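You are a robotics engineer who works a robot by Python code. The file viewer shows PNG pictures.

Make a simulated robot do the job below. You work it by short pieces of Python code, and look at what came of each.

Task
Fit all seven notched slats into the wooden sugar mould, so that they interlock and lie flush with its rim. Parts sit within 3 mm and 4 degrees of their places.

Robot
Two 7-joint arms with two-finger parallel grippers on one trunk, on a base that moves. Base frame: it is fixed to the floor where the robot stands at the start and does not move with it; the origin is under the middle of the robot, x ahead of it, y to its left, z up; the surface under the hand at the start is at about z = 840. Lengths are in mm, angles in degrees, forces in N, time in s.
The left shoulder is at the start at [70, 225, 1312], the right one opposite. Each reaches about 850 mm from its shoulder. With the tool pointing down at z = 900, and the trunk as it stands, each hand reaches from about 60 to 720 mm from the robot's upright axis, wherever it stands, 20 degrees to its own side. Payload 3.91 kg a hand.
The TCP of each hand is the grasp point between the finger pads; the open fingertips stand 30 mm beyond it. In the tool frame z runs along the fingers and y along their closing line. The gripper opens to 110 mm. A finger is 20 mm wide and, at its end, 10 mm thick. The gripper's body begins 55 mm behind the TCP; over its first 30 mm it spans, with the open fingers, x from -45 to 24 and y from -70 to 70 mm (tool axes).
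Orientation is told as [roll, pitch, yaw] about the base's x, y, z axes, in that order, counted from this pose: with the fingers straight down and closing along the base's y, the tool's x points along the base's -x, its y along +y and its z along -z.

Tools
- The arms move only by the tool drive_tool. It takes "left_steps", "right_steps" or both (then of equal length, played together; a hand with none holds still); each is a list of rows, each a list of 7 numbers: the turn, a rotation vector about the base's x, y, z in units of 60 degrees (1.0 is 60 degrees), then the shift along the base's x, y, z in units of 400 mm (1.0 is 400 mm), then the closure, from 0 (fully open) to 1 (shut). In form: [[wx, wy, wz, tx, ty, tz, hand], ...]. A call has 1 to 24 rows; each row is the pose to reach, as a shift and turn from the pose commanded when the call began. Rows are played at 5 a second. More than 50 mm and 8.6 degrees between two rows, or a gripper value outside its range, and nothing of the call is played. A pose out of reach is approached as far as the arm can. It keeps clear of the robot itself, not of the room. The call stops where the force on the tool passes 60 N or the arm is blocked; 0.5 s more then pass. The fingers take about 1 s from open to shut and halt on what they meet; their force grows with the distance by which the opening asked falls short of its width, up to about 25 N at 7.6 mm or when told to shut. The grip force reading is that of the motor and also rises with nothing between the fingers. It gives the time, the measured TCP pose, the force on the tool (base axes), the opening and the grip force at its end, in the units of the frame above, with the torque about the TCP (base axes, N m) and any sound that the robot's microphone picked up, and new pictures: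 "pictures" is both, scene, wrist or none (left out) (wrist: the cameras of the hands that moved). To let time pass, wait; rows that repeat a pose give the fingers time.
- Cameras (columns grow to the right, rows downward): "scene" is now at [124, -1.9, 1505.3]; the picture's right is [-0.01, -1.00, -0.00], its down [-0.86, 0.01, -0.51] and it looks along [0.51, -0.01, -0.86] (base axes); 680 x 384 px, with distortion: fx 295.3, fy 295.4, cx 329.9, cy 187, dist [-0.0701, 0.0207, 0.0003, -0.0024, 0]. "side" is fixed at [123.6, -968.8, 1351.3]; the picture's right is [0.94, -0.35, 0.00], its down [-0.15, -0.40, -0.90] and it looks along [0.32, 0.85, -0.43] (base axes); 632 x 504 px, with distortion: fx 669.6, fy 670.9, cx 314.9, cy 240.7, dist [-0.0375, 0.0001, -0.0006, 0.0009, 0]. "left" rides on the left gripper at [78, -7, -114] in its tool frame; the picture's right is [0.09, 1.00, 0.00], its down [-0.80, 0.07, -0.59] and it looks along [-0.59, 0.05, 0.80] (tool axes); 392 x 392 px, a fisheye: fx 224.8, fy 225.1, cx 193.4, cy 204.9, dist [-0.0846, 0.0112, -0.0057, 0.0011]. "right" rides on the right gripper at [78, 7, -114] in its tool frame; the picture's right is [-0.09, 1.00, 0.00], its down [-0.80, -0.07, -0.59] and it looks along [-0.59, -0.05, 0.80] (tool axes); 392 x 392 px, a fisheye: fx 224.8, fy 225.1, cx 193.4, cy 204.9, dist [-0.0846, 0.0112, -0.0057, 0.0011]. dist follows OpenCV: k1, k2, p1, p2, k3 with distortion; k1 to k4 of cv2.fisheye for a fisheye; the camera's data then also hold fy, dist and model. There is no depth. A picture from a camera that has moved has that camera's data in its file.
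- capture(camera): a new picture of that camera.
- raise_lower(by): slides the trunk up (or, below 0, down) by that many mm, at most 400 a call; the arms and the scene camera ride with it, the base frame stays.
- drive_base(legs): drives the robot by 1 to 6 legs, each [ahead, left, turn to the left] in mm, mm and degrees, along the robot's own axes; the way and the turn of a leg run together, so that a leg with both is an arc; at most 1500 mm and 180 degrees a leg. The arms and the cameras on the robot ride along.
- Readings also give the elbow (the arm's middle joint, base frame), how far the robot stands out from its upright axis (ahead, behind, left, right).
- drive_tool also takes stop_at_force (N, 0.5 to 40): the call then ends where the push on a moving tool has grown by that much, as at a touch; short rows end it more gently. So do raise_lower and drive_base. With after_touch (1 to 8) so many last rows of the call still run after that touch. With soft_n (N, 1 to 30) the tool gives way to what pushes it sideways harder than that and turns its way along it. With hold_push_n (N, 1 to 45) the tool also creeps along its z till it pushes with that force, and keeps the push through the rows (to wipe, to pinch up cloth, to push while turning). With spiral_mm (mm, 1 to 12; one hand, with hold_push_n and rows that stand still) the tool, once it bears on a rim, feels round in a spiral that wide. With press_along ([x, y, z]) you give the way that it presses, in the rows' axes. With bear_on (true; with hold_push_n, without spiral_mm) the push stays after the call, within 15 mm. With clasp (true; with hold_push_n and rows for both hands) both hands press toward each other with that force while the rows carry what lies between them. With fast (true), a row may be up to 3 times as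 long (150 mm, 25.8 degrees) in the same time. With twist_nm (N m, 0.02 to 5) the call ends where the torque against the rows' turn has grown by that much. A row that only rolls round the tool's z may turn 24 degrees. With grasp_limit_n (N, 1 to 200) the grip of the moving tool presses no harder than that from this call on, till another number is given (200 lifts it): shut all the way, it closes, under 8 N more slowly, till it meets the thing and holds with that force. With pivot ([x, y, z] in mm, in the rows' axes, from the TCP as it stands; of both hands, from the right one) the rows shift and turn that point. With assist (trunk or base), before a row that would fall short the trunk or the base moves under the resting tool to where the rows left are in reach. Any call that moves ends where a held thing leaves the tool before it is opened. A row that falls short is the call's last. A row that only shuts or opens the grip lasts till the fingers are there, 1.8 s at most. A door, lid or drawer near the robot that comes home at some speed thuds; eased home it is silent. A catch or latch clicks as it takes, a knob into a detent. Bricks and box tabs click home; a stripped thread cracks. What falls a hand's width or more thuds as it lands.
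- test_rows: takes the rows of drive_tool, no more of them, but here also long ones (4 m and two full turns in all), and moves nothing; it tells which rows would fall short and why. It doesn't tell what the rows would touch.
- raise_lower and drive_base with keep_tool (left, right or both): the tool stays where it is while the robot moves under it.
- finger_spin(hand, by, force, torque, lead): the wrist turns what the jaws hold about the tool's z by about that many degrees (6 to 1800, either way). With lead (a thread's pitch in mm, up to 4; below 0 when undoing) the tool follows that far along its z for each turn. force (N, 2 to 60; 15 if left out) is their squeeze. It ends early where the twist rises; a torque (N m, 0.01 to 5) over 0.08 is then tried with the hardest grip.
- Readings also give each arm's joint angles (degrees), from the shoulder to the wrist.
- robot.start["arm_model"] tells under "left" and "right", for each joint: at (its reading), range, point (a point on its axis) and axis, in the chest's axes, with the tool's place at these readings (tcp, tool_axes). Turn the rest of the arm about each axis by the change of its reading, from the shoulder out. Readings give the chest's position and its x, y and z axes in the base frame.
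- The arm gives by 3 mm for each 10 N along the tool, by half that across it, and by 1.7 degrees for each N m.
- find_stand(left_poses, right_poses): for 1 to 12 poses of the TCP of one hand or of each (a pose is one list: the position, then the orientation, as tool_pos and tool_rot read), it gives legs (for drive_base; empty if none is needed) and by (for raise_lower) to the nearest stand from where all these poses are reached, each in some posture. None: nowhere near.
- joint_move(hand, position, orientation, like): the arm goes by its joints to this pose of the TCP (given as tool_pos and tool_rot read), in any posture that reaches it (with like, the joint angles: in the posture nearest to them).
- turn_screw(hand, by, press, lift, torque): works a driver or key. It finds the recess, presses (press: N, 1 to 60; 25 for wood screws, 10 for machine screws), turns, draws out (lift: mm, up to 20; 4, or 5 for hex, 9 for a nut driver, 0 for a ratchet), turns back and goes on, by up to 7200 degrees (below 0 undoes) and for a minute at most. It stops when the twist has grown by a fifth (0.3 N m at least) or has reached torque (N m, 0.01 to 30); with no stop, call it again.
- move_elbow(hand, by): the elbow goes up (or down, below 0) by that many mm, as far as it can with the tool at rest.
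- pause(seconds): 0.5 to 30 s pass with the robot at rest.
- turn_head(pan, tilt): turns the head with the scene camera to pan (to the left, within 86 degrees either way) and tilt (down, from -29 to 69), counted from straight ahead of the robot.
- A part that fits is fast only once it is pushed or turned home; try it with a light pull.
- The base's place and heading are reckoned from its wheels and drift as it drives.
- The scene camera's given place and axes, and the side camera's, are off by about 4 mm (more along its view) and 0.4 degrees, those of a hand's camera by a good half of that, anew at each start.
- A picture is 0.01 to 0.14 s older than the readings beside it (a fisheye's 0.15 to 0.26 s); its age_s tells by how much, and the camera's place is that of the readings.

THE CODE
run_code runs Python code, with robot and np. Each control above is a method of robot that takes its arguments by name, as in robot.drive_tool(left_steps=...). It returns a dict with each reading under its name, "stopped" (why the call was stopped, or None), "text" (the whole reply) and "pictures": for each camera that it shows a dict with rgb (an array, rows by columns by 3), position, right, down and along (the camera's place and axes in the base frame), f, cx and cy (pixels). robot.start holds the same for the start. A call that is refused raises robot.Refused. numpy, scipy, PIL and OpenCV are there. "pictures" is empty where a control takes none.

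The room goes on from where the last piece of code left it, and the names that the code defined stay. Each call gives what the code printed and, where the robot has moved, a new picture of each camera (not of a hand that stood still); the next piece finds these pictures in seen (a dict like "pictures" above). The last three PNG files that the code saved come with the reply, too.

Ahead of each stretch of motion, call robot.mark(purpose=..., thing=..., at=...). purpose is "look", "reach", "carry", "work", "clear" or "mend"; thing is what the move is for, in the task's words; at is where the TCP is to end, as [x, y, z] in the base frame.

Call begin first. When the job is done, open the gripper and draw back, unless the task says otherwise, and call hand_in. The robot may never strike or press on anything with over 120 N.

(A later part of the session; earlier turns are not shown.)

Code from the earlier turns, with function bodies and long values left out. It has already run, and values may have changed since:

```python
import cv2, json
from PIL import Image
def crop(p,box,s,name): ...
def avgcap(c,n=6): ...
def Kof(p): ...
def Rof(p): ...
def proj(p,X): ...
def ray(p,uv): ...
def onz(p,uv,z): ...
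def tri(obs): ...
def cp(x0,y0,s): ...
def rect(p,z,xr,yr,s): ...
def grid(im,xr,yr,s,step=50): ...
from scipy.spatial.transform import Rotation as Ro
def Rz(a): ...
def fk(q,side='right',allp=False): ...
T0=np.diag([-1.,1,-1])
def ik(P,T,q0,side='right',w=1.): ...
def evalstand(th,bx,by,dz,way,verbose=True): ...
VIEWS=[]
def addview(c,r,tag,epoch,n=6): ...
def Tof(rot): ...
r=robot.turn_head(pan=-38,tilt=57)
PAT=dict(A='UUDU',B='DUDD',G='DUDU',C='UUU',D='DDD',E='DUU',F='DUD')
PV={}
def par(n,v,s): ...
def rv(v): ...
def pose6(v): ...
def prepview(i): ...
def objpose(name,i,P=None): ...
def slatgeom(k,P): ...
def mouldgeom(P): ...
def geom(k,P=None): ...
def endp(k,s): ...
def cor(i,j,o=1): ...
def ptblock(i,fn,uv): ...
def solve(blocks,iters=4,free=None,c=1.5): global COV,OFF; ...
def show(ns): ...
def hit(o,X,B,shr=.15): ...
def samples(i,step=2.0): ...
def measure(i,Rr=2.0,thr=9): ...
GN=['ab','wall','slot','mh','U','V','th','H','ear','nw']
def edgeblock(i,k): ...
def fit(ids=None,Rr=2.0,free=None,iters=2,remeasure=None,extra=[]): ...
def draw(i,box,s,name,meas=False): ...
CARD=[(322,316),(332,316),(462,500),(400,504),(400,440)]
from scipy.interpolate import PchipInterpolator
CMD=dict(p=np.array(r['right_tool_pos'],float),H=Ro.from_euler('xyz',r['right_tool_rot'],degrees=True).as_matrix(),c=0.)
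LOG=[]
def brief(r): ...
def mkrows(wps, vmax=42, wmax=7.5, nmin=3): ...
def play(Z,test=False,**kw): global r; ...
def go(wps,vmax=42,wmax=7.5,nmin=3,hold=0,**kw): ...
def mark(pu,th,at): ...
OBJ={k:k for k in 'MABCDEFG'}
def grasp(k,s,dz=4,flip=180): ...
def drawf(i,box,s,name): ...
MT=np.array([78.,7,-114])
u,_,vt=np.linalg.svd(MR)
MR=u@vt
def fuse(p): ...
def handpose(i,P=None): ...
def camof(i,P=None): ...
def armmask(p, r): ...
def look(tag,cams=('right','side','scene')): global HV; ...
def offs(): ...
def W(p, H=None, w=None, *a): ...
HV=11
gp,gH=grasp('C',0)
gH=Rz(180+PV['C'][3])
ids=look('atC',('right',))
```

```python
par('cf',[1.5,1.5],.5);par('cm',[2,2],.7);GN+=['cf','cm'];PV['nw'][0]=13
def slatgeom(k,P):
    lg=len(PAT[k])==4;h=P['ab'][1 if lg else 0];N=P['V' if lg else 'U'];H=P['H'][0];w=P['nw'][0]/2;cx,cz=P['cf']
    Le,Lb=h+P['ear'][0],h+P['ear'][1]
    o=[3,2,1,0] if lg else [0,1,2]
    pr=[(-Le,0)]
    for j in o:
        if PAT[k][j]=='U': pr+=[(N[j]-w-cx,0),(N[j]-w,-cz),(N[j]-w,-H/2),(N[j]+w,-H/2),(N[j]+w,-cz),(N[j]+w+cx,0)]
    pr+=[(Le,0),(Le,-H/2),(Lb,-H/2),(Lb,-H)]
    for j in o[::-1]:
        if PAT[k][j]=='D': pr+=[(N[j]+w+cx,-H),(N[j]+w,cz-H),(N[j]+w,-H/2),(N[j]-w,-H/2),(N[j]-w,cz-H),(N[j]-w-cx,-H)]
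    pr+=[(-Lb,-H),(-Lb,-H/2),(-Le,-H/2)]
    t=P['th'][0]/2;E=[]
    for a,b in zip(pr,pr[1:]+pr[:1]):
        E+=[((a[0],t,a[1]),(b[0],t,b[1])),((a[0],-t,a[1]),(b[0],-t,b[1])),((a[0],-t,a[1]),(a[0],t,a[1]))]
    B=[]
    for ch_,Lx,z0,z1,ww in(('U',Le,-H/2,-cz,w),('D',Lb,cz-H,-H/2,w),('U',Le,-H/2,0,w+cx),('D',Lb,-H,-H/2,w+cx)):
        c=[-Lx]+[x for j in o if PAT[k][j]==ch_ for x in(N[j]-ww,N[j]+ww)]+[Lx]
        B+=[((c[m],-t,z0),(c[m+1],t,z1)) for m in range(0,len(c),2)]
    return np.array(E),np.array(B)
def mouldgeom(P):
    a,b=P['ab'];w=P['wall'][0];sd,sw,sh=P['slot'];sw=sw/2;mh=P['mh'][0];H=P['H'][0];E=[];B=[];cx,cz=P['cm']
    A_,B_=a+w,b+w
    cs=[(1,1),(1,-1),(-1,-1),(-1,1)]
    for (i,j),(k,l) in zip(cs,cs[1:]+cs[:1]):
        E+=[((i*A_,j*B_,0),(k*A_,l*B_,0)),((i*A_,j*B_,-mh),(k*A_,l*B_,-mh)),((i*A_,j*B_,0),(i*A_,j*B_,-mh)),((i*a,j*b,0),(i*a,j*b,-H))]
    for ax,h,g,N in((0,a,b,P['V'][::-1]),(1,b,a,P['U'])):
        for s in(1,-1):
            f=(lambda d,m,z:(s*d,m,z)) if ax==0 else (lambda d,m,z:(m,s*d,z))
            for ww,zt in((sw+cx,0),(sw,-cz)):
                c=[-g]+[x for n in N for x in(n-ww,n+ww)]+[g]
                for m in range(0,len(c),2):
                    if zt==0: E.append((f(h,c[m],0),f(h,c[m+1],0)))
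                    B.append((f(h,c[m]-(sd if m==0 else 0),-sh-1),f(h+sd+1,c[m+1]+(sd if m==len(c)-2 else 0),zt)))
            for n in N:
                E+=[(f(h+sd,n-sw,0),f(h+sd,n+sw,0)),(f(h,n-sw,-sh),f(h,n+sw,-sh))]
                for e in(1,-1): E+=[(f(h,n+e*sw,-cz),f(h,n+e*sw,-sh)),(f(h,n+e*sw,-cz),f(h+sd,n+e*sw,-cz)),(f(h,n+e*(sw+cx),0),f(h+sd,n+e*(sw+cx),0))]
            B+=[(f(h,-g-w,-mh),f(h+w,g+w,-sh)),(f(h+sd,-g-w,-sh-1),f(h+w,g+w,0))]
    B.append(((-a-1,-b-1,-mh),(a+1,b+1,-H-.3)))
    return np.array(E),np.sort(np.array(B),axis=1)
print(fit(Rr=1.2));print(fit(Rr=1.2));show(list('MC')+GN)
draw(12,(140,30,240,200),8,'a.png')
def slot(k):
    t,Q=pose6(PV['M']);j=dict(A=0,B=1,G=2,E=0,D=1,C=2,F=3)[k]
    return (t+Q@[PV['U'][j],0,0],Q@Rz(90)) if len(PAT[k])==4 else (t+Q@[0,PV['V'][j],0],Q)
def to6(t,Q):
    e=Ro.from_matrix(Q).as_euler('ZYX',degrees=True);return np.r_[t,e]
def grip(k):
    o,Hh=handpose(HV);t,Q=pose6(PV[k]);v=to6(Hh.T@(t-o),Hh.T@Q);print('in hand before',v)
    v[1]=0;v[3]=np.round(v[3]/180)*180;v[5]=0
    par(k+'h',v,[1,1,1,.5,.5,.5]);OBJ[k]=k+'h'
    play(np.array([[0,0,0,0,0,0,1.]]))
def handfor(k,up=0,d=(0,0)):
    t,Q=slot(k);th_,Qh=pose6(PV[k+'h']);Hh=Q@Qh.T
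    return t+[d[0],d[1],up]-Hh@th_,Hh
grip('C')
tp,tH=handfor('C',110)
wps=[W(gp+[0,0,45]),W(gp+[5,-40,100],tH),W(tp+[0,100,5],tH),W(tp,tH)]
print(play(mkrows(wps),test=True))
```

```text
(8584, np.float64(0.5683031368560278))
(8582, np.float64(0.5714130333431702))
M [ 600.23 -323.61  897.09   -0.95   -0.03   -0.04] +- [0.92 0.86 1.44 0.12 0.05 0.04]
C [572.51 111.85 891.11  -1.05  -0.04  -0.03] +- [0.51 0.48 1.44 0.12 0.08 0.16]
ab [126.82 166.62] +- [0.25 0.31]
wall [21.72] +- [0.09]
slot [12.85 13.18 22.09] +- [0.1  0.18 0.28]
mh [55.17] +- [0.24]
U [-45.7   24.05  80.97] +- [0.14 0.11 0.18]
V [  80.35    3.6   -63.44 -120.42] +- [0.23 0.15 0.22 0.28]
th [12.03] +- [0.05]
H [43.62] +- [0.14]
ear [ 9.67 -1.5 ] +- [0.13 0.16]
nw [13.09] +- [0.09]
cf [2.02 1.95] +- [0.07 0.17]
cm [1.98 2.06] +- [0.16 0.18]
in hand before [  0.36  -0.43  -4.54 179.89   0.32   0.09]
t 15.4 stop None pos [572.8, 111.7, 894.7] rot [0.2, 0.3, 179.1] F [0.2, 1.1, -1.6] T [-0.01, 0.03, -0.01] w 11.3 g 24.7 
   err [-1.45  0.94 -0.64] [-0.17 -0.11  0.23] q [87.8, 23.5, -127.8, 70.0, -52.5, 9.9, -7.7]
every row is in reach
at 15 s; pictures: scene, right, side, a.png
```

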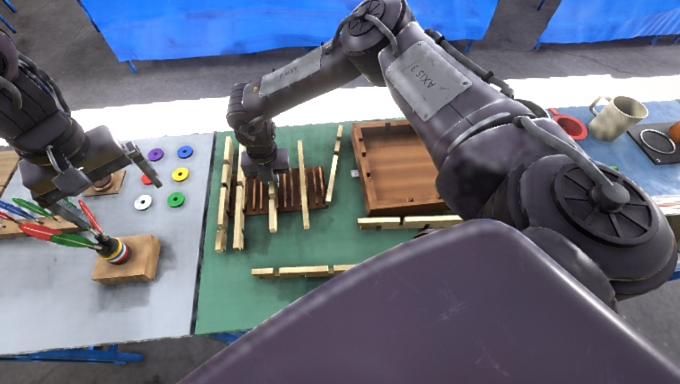

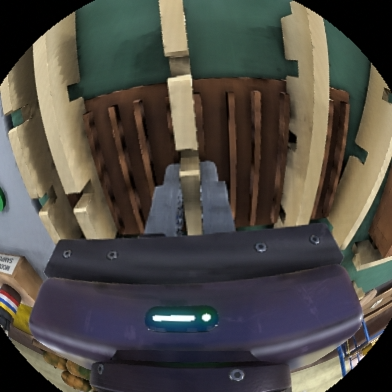

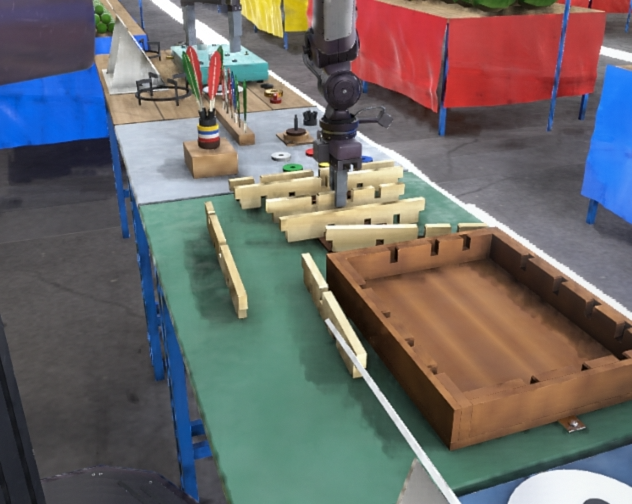

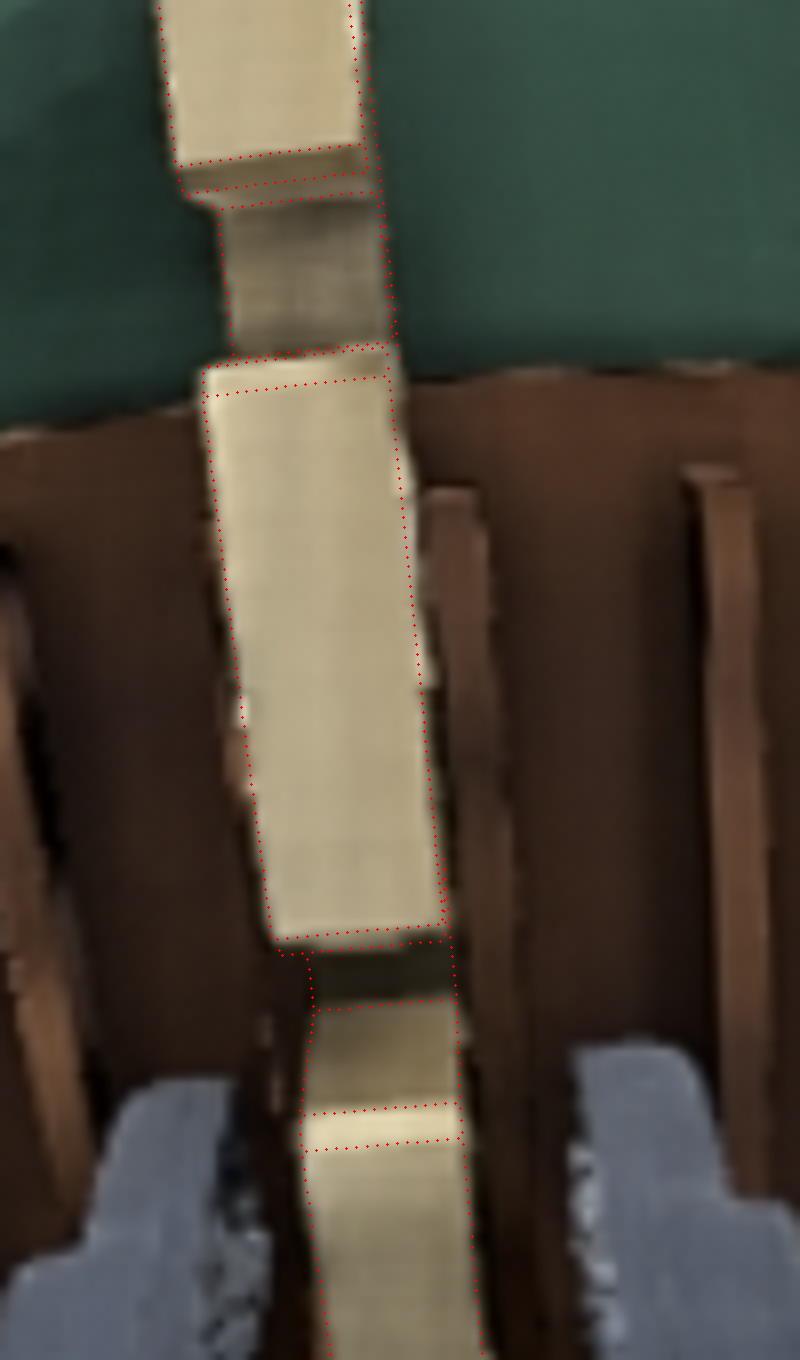

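```python
mark('carry','short slat with three notches up',handfor('C')[0])
go(wps)
ids=look('overC')
def rel(k,i=None):
    t,Q=objpose(OBJ[k],HV if i is None else i);t0,Q0=slot(k);return to6(Q0.T@(t-t0),Q0.T@Q)
def upd(ids,Rs=(2,1.2)):
    for Rr in Rs: o=fit(Rr=Rr,remeasure=ids)
    print(o,'hand',handpose(HV)[0],'hp',PV[VIEWS[HV]['hp']],'off',offs()[0],np.degrees(Ro.from_matrix(offs()[1]).as_rotvec()))
upd(ids,(2.5,1.5,1.2));show(['M','Ch','c_right','odo','c_side']);print('rel',rel('C'))
draw(ids[0],(0,0,392,250),4,'a.png');draw(ids[1],(300,130,632,460),4,'b.png');draw(ids[2],(330,90,530,250),6,'c.png')
```

```text
t 19.4 stop None pos [599.0, -387.7, 1010.7] rot [0.1, 0.2, 179.1] F [0.0, 0.0, -1.1] T [0.0, 0.0, 0.02] w 11.4 g 25.5 
   err [-1.93  0.01 -0.65] [-0.15 -0.03  0.24] q [110.3, 96.8, -121.1, 77.1, -78.4, -0.1, -77.5]
(11431, np.float64(0.5483562913250027)) hand [ 599.68 -387.19 1011.08] hp [ 0.2   0.08  0.14 -0.   -0.03 -0.01] off [-1.24  0.52 -0.27] [-0.14 -0.08  0.22]
M [ 599.76 -324.16  896.87   -1.05    0.01   -0.03] +- [0.52 0.5  0.85 0.06 0.05 0.04]
Ch [  1.5    0.53  -4.65 179.83   0.22  -0.03] +- [0.38 0.37 0.81 0.09 0.08 0.19]
c_right [ 1.85 -0.41  0.69  0.18 -0.07  0.28] +- [0.41 0.61 0.72 0.06 0.05 0.06]
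odo [ 0.91  0.34 -0.01] +- [0.49 0.65 0.05]
c_side [-1.76  0.71  1.7  -0.29  0.07  0.11] +- [1.2  1.01 1.05 0.04 0.07 0.05]
rel [ -0.42  -0.17 109.52  -0.04  -0.03  -0.09]
at 19 s; pictures: scene, right, side, a.png, b.png, c.png
```

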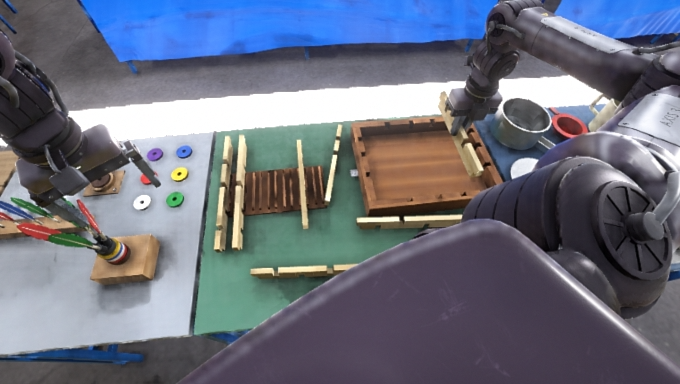

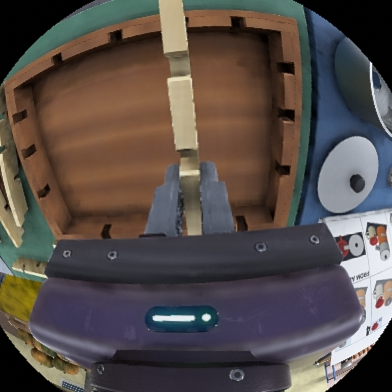

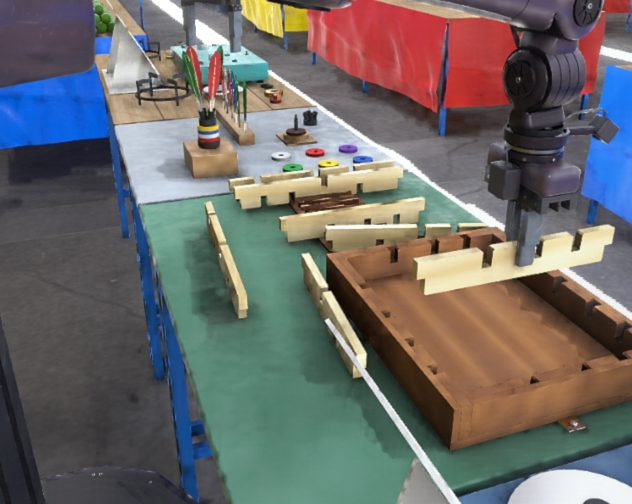

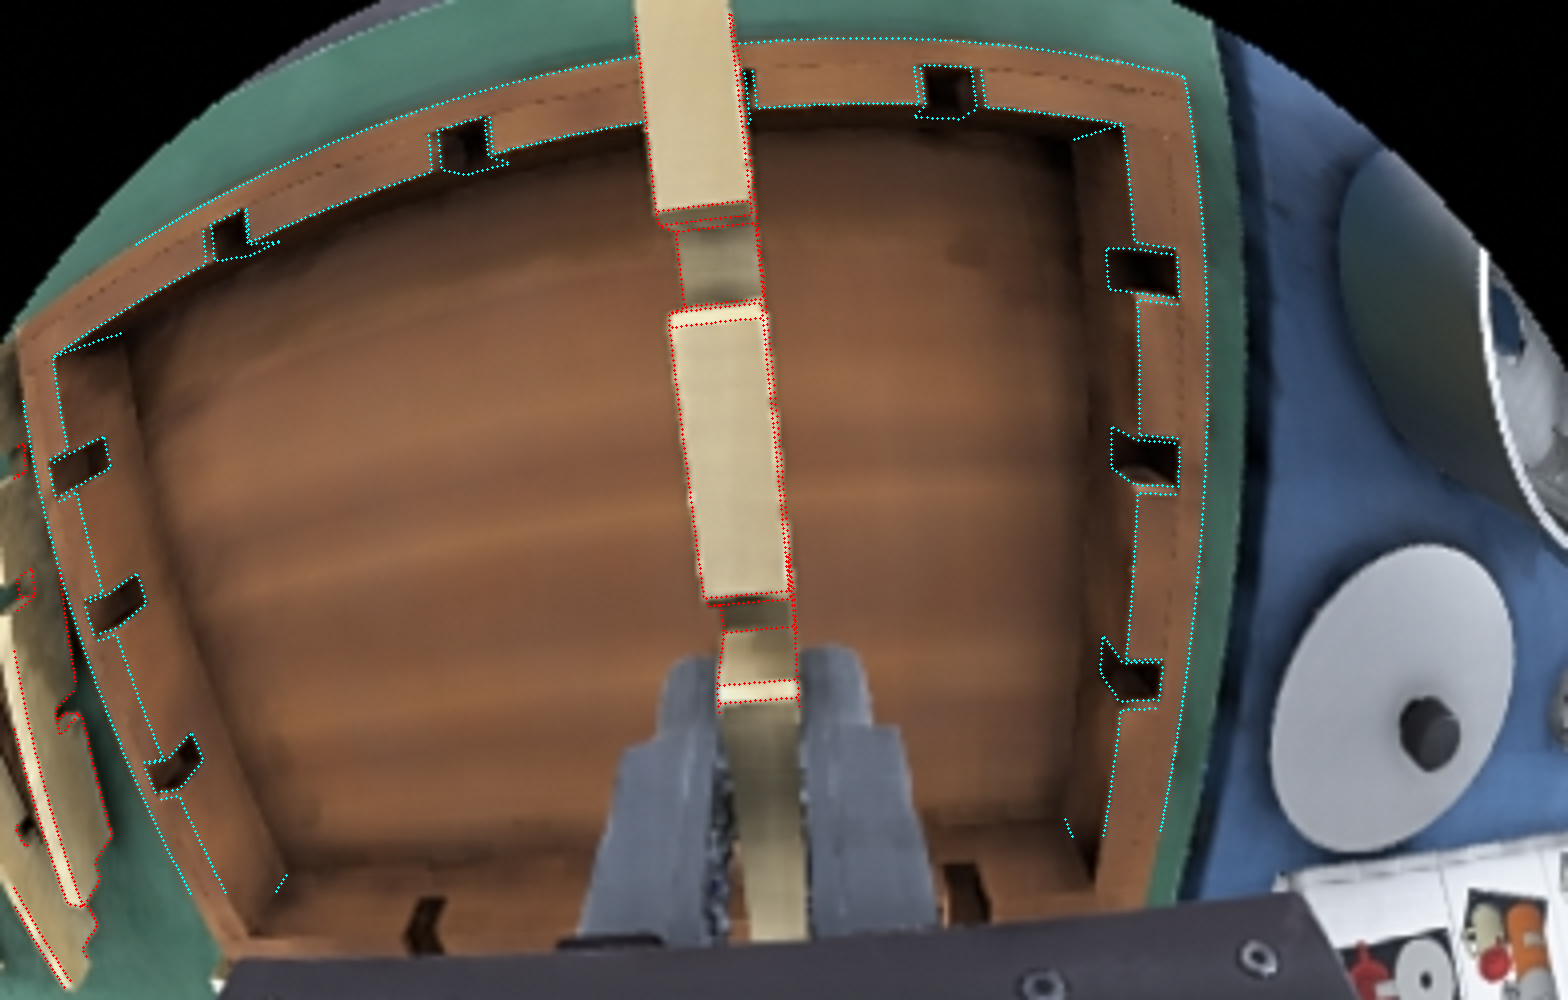

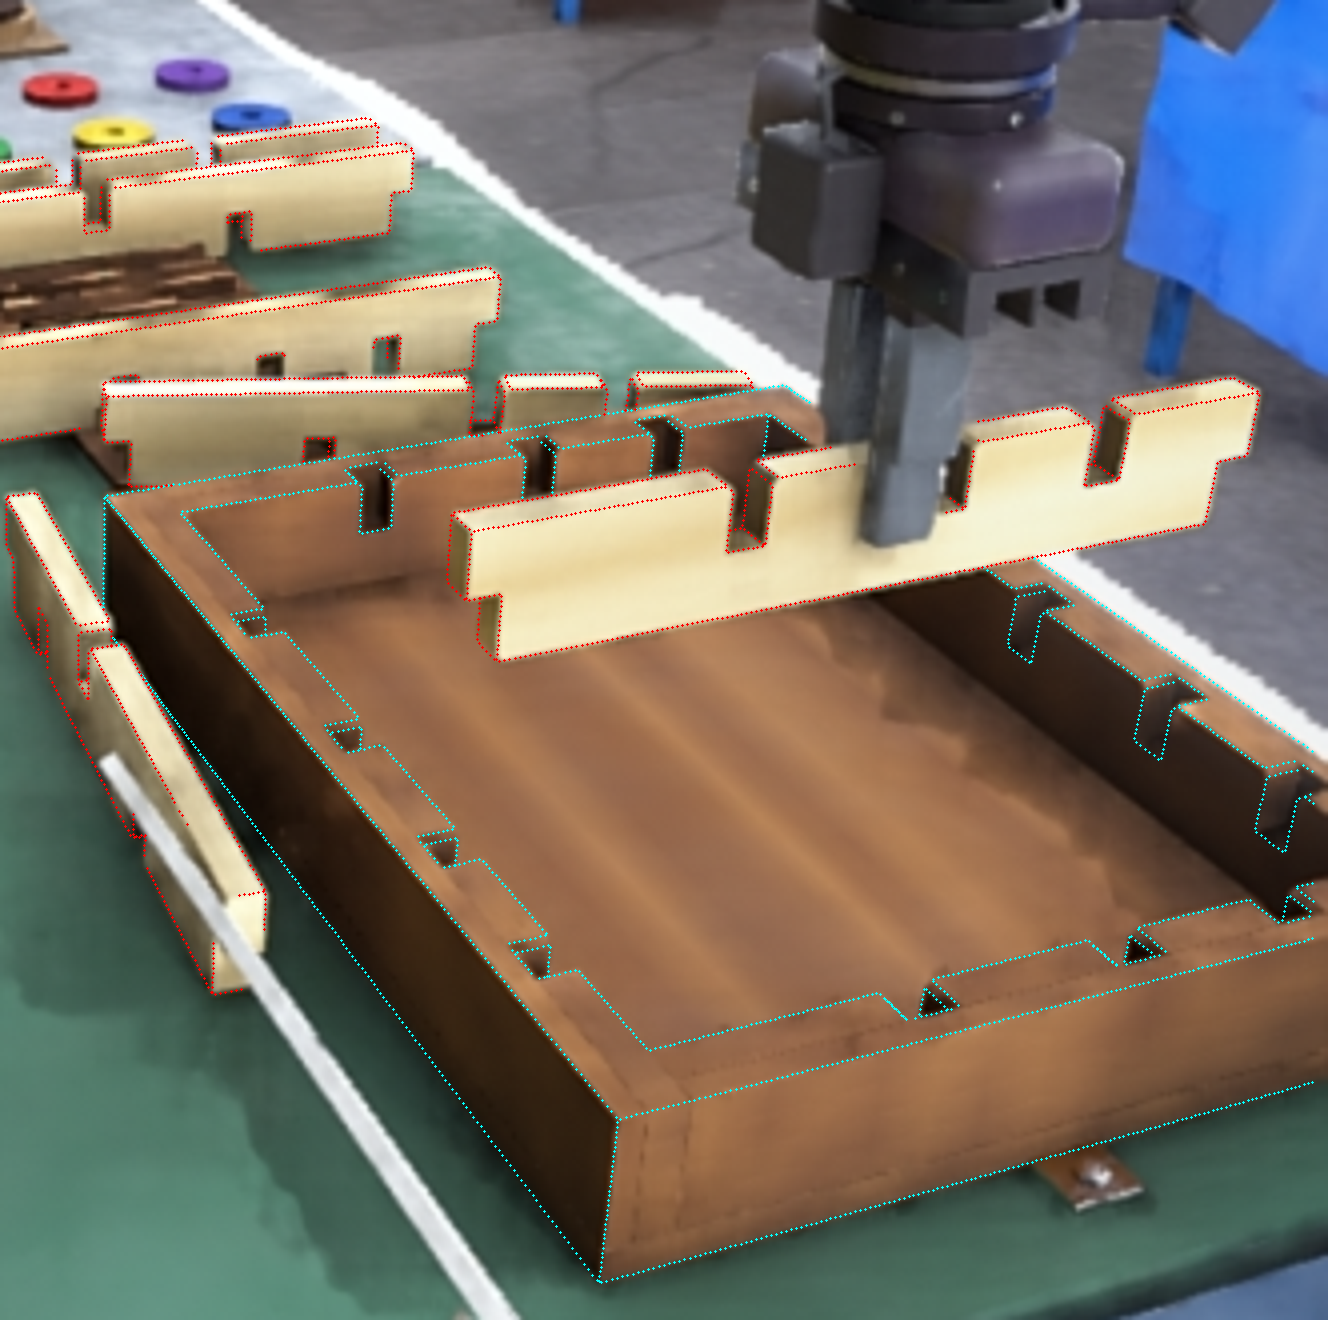

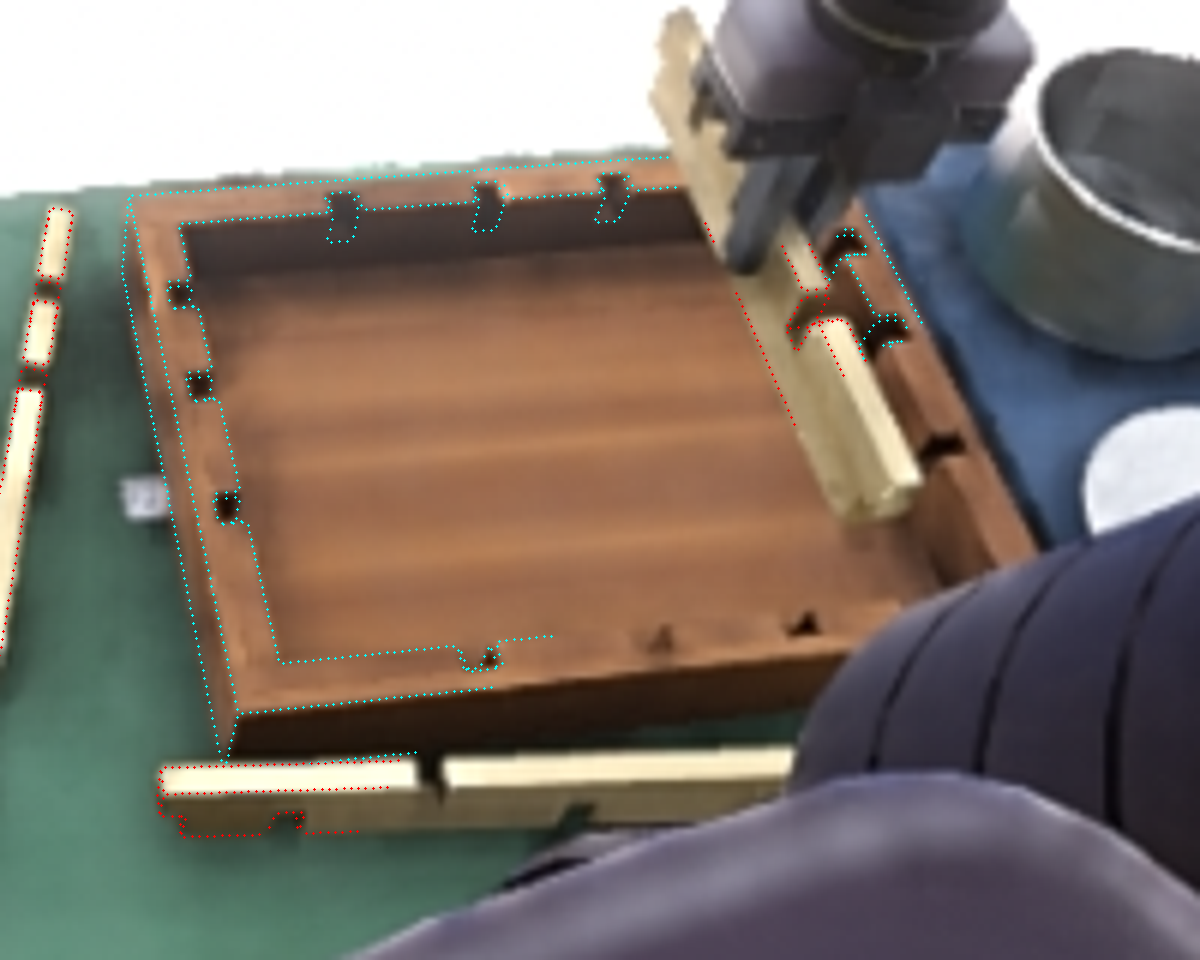

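```python
go([W(*handfor('C',50))],vmax=25)
ids=look('rimC',('right','side'));upd(ids);show(['M','Ch']);print('rel',rel('C'))
draw(ids[1],(380,220,632,400),6,'b.png')
```

```text
t 20.8 stop None pos [600.2, -386.9, 951.1] rot [0.1, 0.2, 179.1] F [-0.3, 0.1, -1.1] T [-0.04, 0.02, -0.04] w 11.4 g 24.7 
   err [-1.14  0.71 -0.73] [-0.24 -0.06  0.2 ] q [98.1, 91.7, -125.1, 74.5, -63.4, 6.5, -74.0]
(13349, np.float64(0.5596595542468298)) hand [ 599.95 -387.83  952.61] hp [-0.4  -0.81  0.48  0.23  0.01 -0.03] off [-1.39 -0.22  0.77] [-0.05 -0.09  0.14]
M [ 599.88 -323.84  897.17   -1.02   -0.01   -0.02] +- [0.45 0.44 0.84 0.05 0.05 0.04]
Ch [  1.67   0.6   -4.76 179.9    0.22  -0.03] +- [0.38 0.36 0.81 0.07 0.07 0.14]
rel [-0.43 -1.29 50.64 -0.04 -0.    0.08]
at 21 s; pictures: scene, right, side, b.png
```

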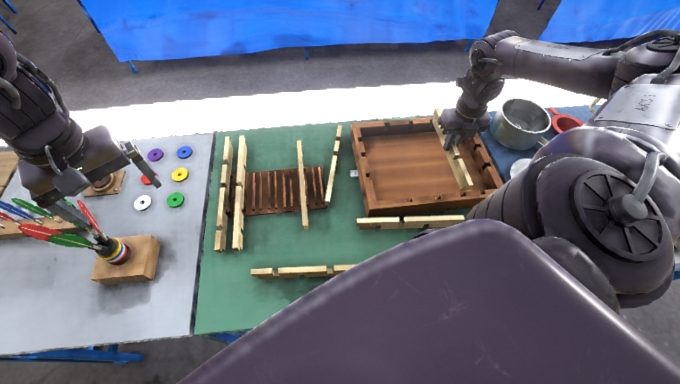

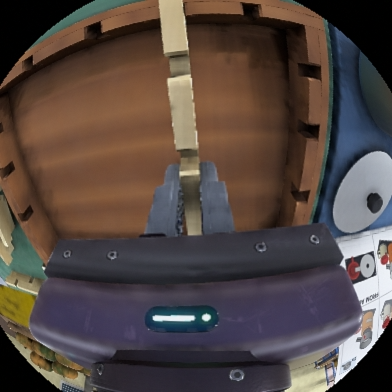

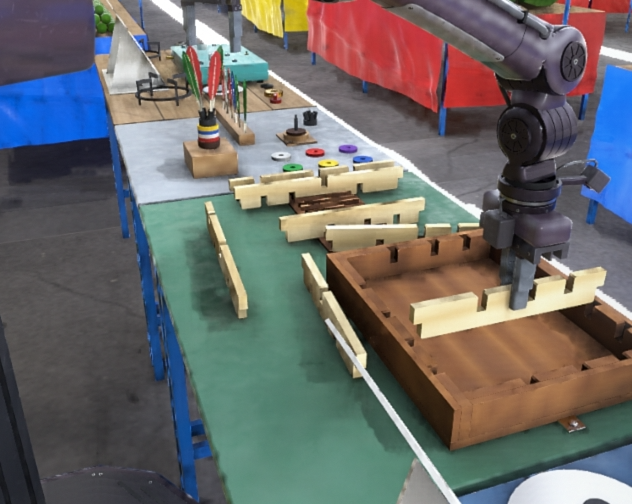

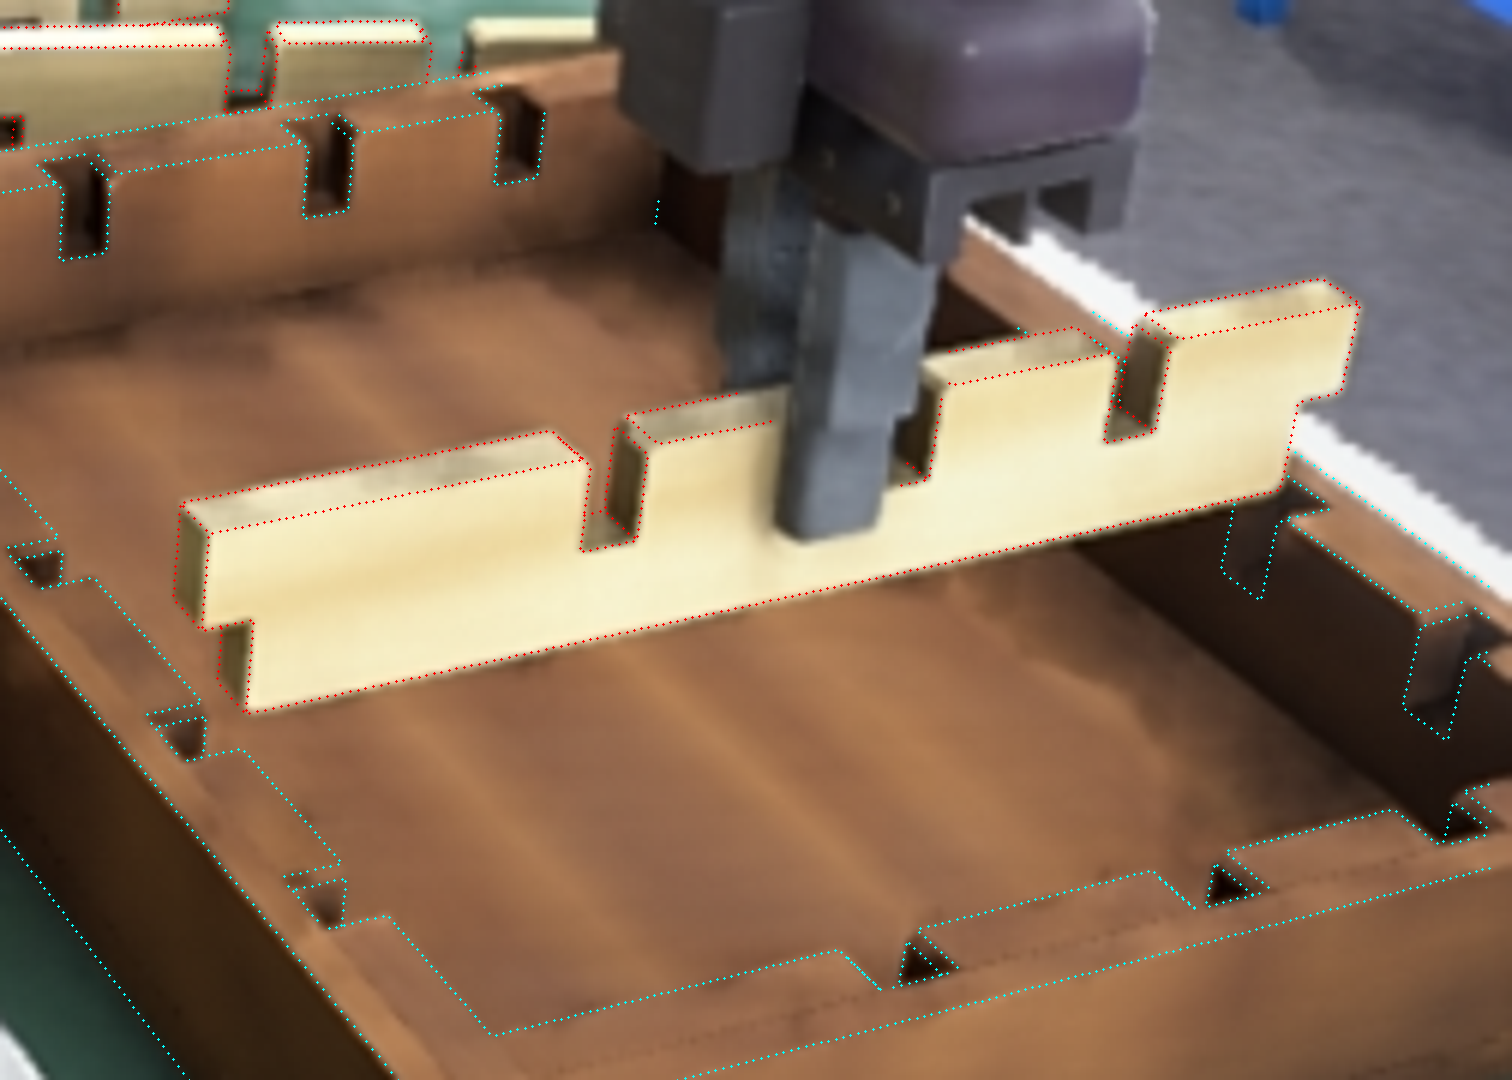

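```python
old=ids
ids=look('rimC2',('right','side'))
for a,b in zip(old,ids):
    A_,B_=[cv2.cvtColor(VIEWS[x]['rgb'],cv2.COLOR_RGB2GRAY).astype(np.float32) for x in(a,b)]
    print(VIEWS[a]['cam'],np.abs(A_-B_).mean(),VIEWS[a]['age_s'],VIEWS[b]['age_s'],VIEWS[a]['position'],VIEWS[b]['position'],cv2.phaseCorrelate(A_[20:220,240:380],B_[20:220,240:380]))
    VIEWS[a]['off']=True
upd(ids);show(['M','Ch']);print('rel',rel('C'))
draw(ids[0],(0,0,392,250),4,'a.png',True)
```

```text
right 2.1713674 0.217 0.217 [ 677.9 -395.1 1067.5] [ 677.9 -395.1 1067.5] ((-0.0018221640964526387, -0.012604392802685993), 1.005259566406409)
side 0.4042031 0.099 0.099 [ 123.6 -968.8 1351.3] [ 123.6 -968.8 1351.3] ((0.010054930186214506, 0.006214911537313128), 1.0025382024049758)
(13353, np.float64(0.5586735789579561)) hand [ 599.95 -387.84  952.6 ] hp [-0.4  -0.82  0.48  0.23  0.02 -0.04] off [-1.39 -0.23  0.77] [-0.05 -0.08  0.13]
M [ 599.89 -323.83  897.17   -1.02   -0.01   -0.03] +- [0.45 0.44 0.84 0.05 0.05 0.04]
Ch [  1.66   0.61  -4.76 179.9    0.22  -0.02] +- [0.38 0.36 0.81 0.07 0.07 0.14]
rel [-0.43 -1.31 50.64 -0.05  0.01  0.09]
at 21 s; pictures: a.png
```

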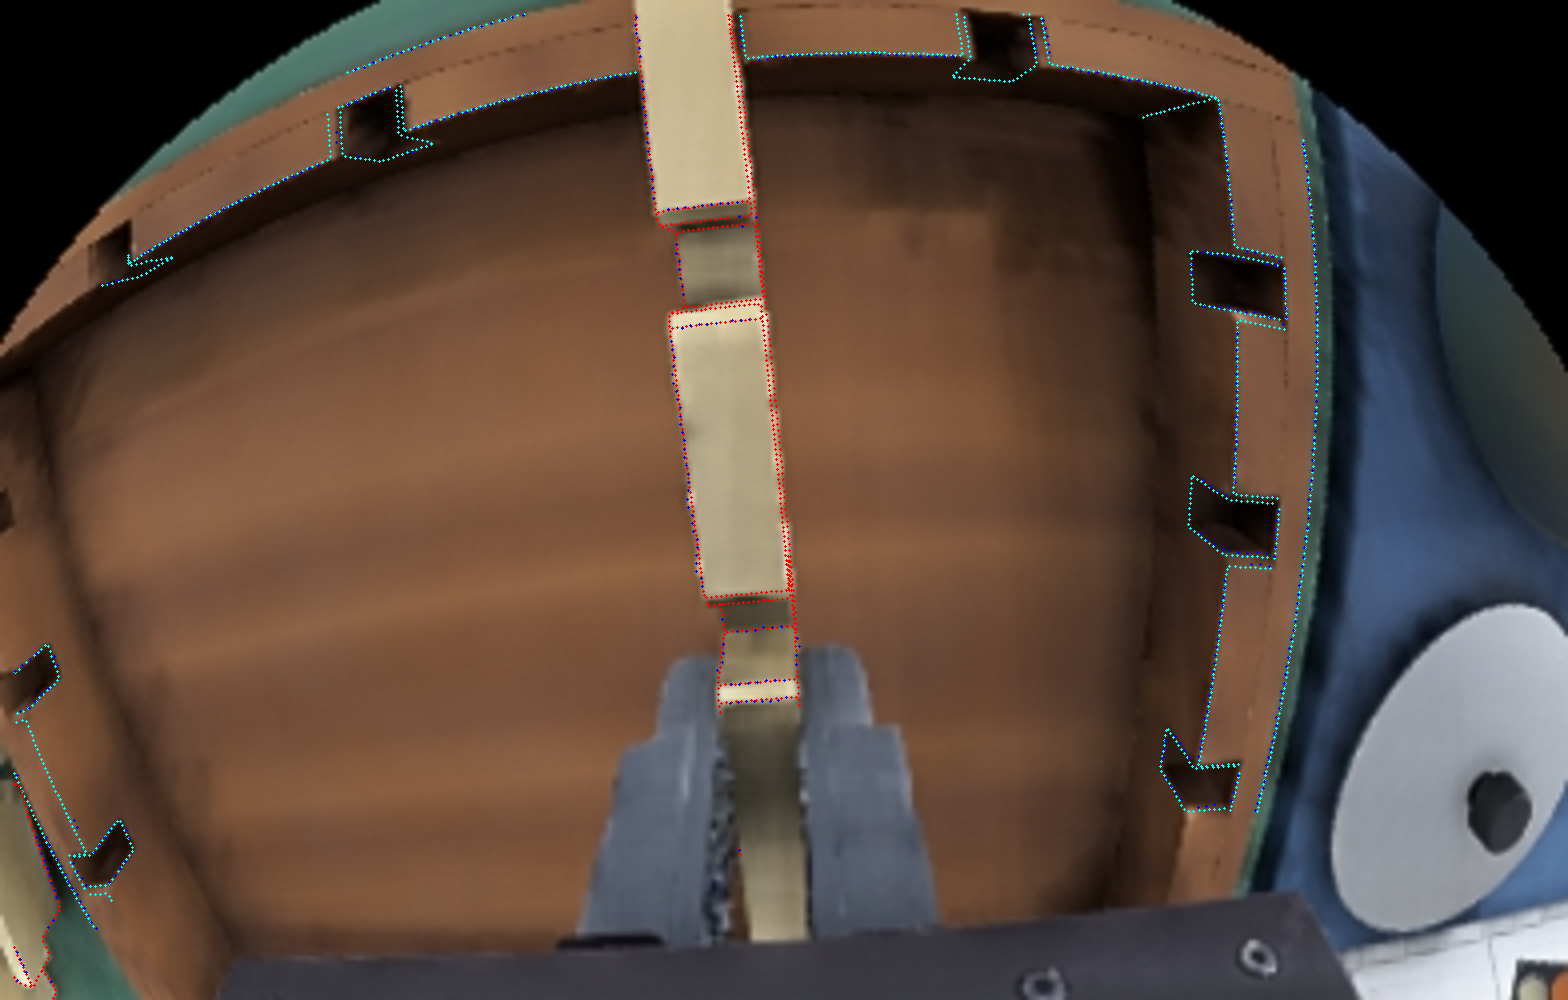

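```python
def insert(k,d=(0,0),F=9,to=-1.5,via=44):
    go([W(*handfor(k,via,d)),W(*handfor(k,to,d))],vmax=4.5,stop_at_force=F)
    ids=look('in'+k,('right','side'))
    v=PV[k+'h'];nm='%s%dh'%(k,ids[0]);par(nm,v,[.3,.2,.3,.2,.5,.2])
    for i in ids: VIEWS[i]['objs'][k]=nm
    upd(ids);OBJ[k]=nm;print('rel',rel(k),'slip',PV[nm]-PV[k+'h']);OBJ[k]=k+'h'
    draw(ids[1],(310,200,632,440),5,'b.png');return ids
ids=insert('C',(0,-.3))
```

```text
t 23.9 stop None pos [600.9, -386.5, 901.0] rot [0.3, 0.4, 179.0] F [-0.5, -2.7, 2.3] T [-0.12, -0.17, -0.09] w 11.4 g 24.7 
   err [-0.9   0.12  1.31] [-0.35 -0.25  0.05] q [85.1, 85.5, -125.0, 70.5, -51.2, 11.5, -68.9]
(15066, np.float64(0.5513155021671551)) hand [ 600.32 -386.26  901.27] hp [-0.35  0.42  0.05 -0.03  0.03 -0.03] off [-1.48  0.36  1.59] [-0.34 -0.28  0.01]
rel [-0.12  0.44 -0.05 -0.01 -0.03 -0.36] slip [-0.13  0.    0.59  0.13  0.18 -0.07]
at 24 s; pictures: scene, right, side, b.png
```

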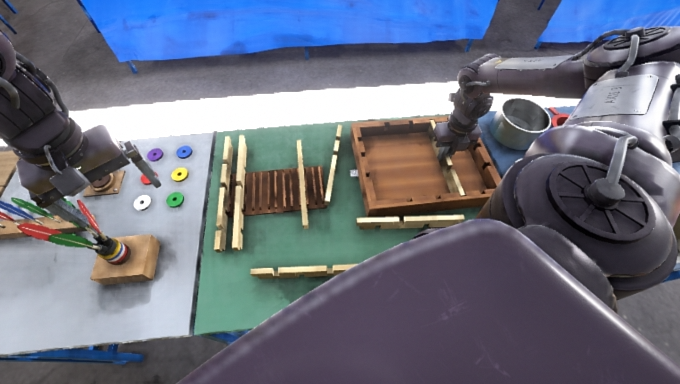

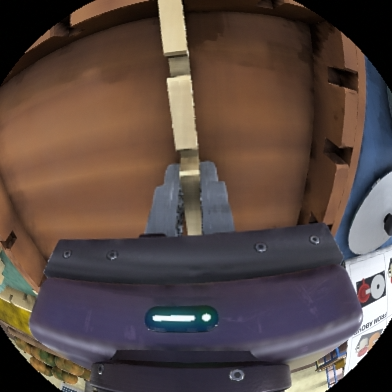

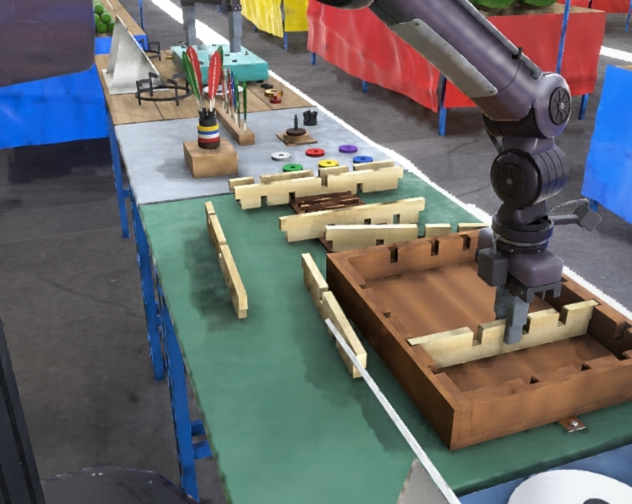

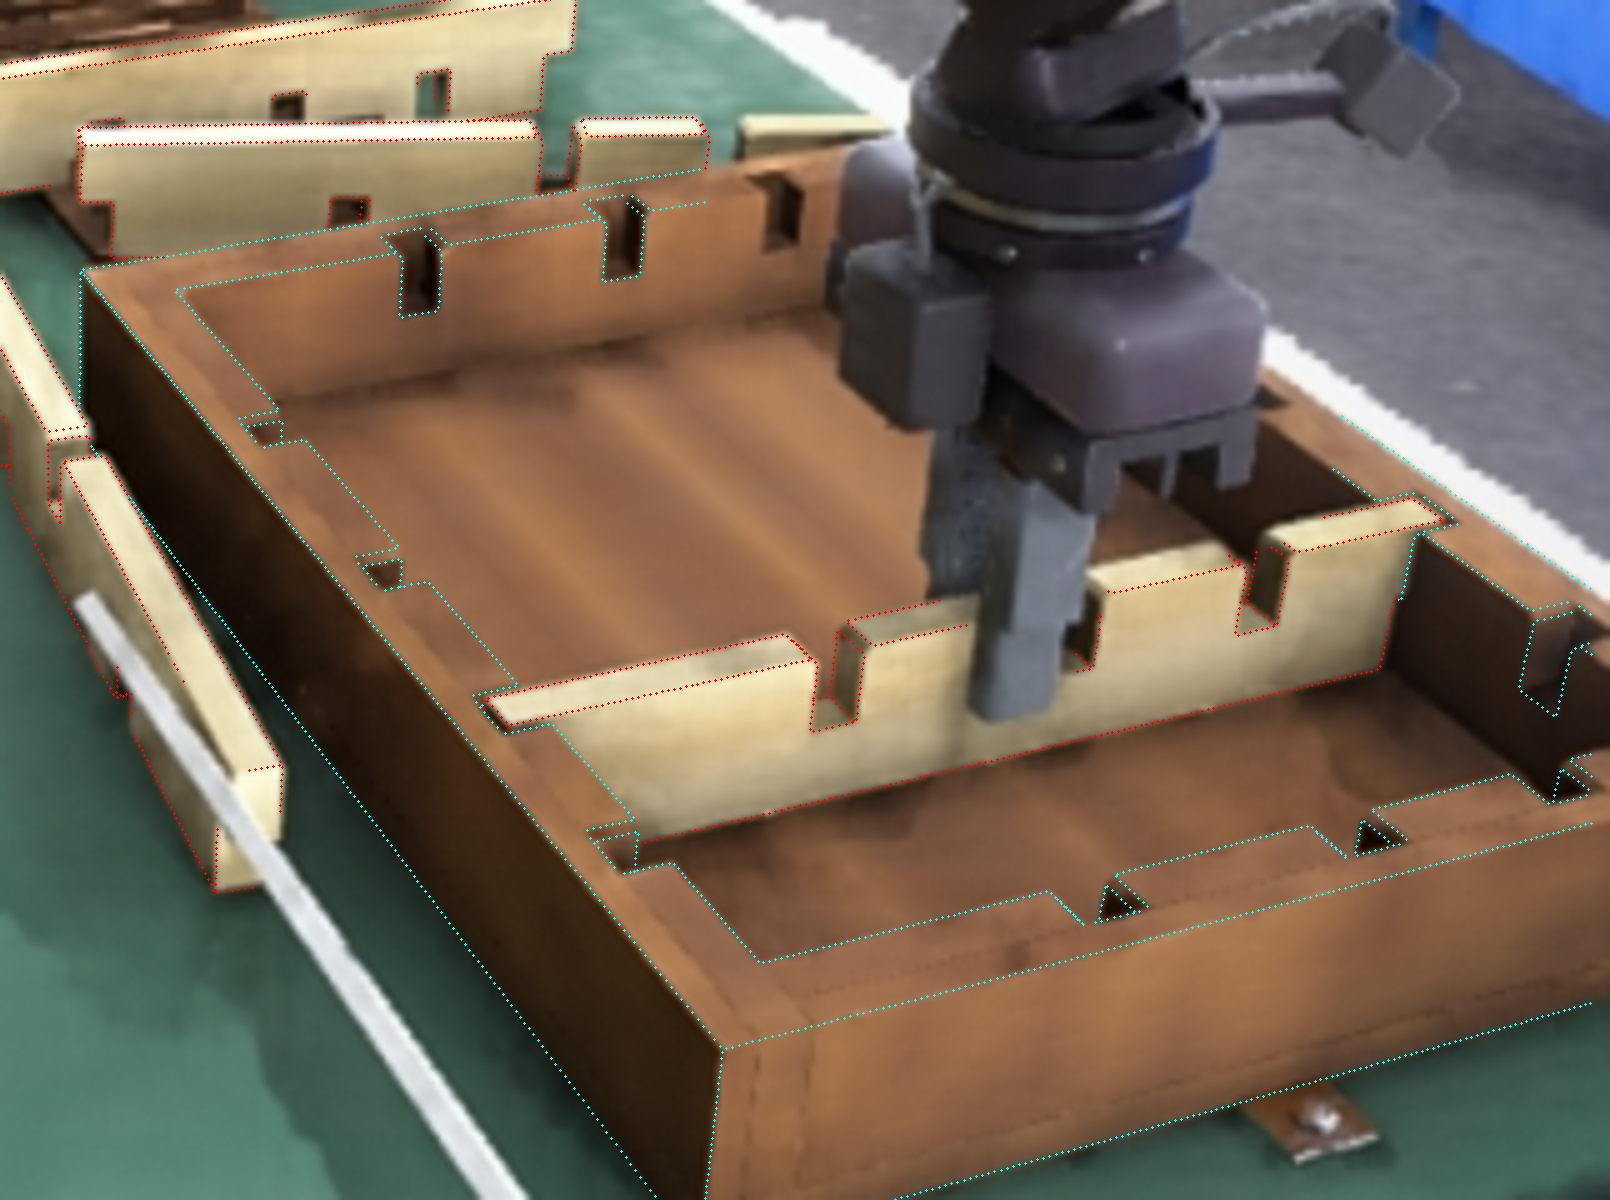

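```python
OFF0=(np.array([-1.3,0.55,-0.1]),rv([-.1,0,.18]))
def W0(p,H=None,w=None,*a): return (np.array(p)-OFF0[0],None if H is None else OFF0[1].T@H,w,*a)
def release(k,w=26):
    t,Q=slot(k);par(k+'m',to6(t,Q),[1.5,1.5,1.5,.4,.4,1.5]);OBJ[k]=k+'m'
    play(np.array([[0,0,0,0,0,0,1-w/110]]))
here=handpose(HV)[0]
mark('clear','short slat with three notches up',here+[0,0,45])
release('C')
gp,gH=grasp('A',-17);gH=Rz(180+PV['A'][3])
wps=[(CMD['p']+[0,0,45],None,None),W0(here+[0,50,85]),W0(gp+[5,-60,90],gH),W0(gp+[0,0,50],gH)]
tx=play(mkrows(wps+[W0(gp,gH)]),test=True);print(tx)
if 'every row' in tx:
    mark('reach','long slat with three notches up',gp)
    go(wps)
    ids=look('preA');upd(ids);show(['A','B','Cm','M'])
    draw(ids[0],(0,0,392,250),4,'a.png')
```

```text
t 25.1 stop None pos [600.9, -386.2, 900.3] rot [0.2, 0.3, 179.0] F [0.6, 0.3, 0.3] T [-0.02, 0.01, 0.03] w 26.1 g 0.0 
   err [-0.9   0.42  0.61] [-0.25 -0.15  0.05] q [85.0, 85.4, -125.0, 70.3, -51.2, 11.7, -69.0]
every row is in reach
t 29.9 stop None pos [559.8, 238.3, 946.3] rot [0.1, 0.2, 179.0] F [-0.6, -0.3, -0.6] T [0.0, -0.01, 0.0] w 26.1 g 0.1 
   err [0.49 0.84 1.49] [-0.2  -0.2   0.27] q [82.5, 4.2, -110.0, 44.3, -69.9, 8.8, -15.3]
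(17424, np.float64(0.5484058175635038)) hand [559.69 239.35 945.54] hp [ 0.54  1.28 -0.54  0.07 -0.01 -0.04] off [0.38 1.89 0.72] [-0.08 -0.19  0.17]
A [574.64 237.13 890.95  -1.04  -0.03   0.33] +- [0.38 0.34 0.41 0.05 0.06 0.14]
B [573.96 195.26 890.95  -1.01  -0.02   0.15] +- [0.36 0.32 0.4  0.05 0.05 0.11]
Cm [ 599.29 -387.21  897.05   -0.99   -0.02   -0.08] +- [0.77 0.93 0.77 0.14 0.12 0.39]
M [ 599.9  -323.96  896.74   -0.98    0.     -0.02] +- [0.32 0.3  0.36 0.04 0.04 0.03]
at 30 s; pictures: scene, right, side, a.png
```

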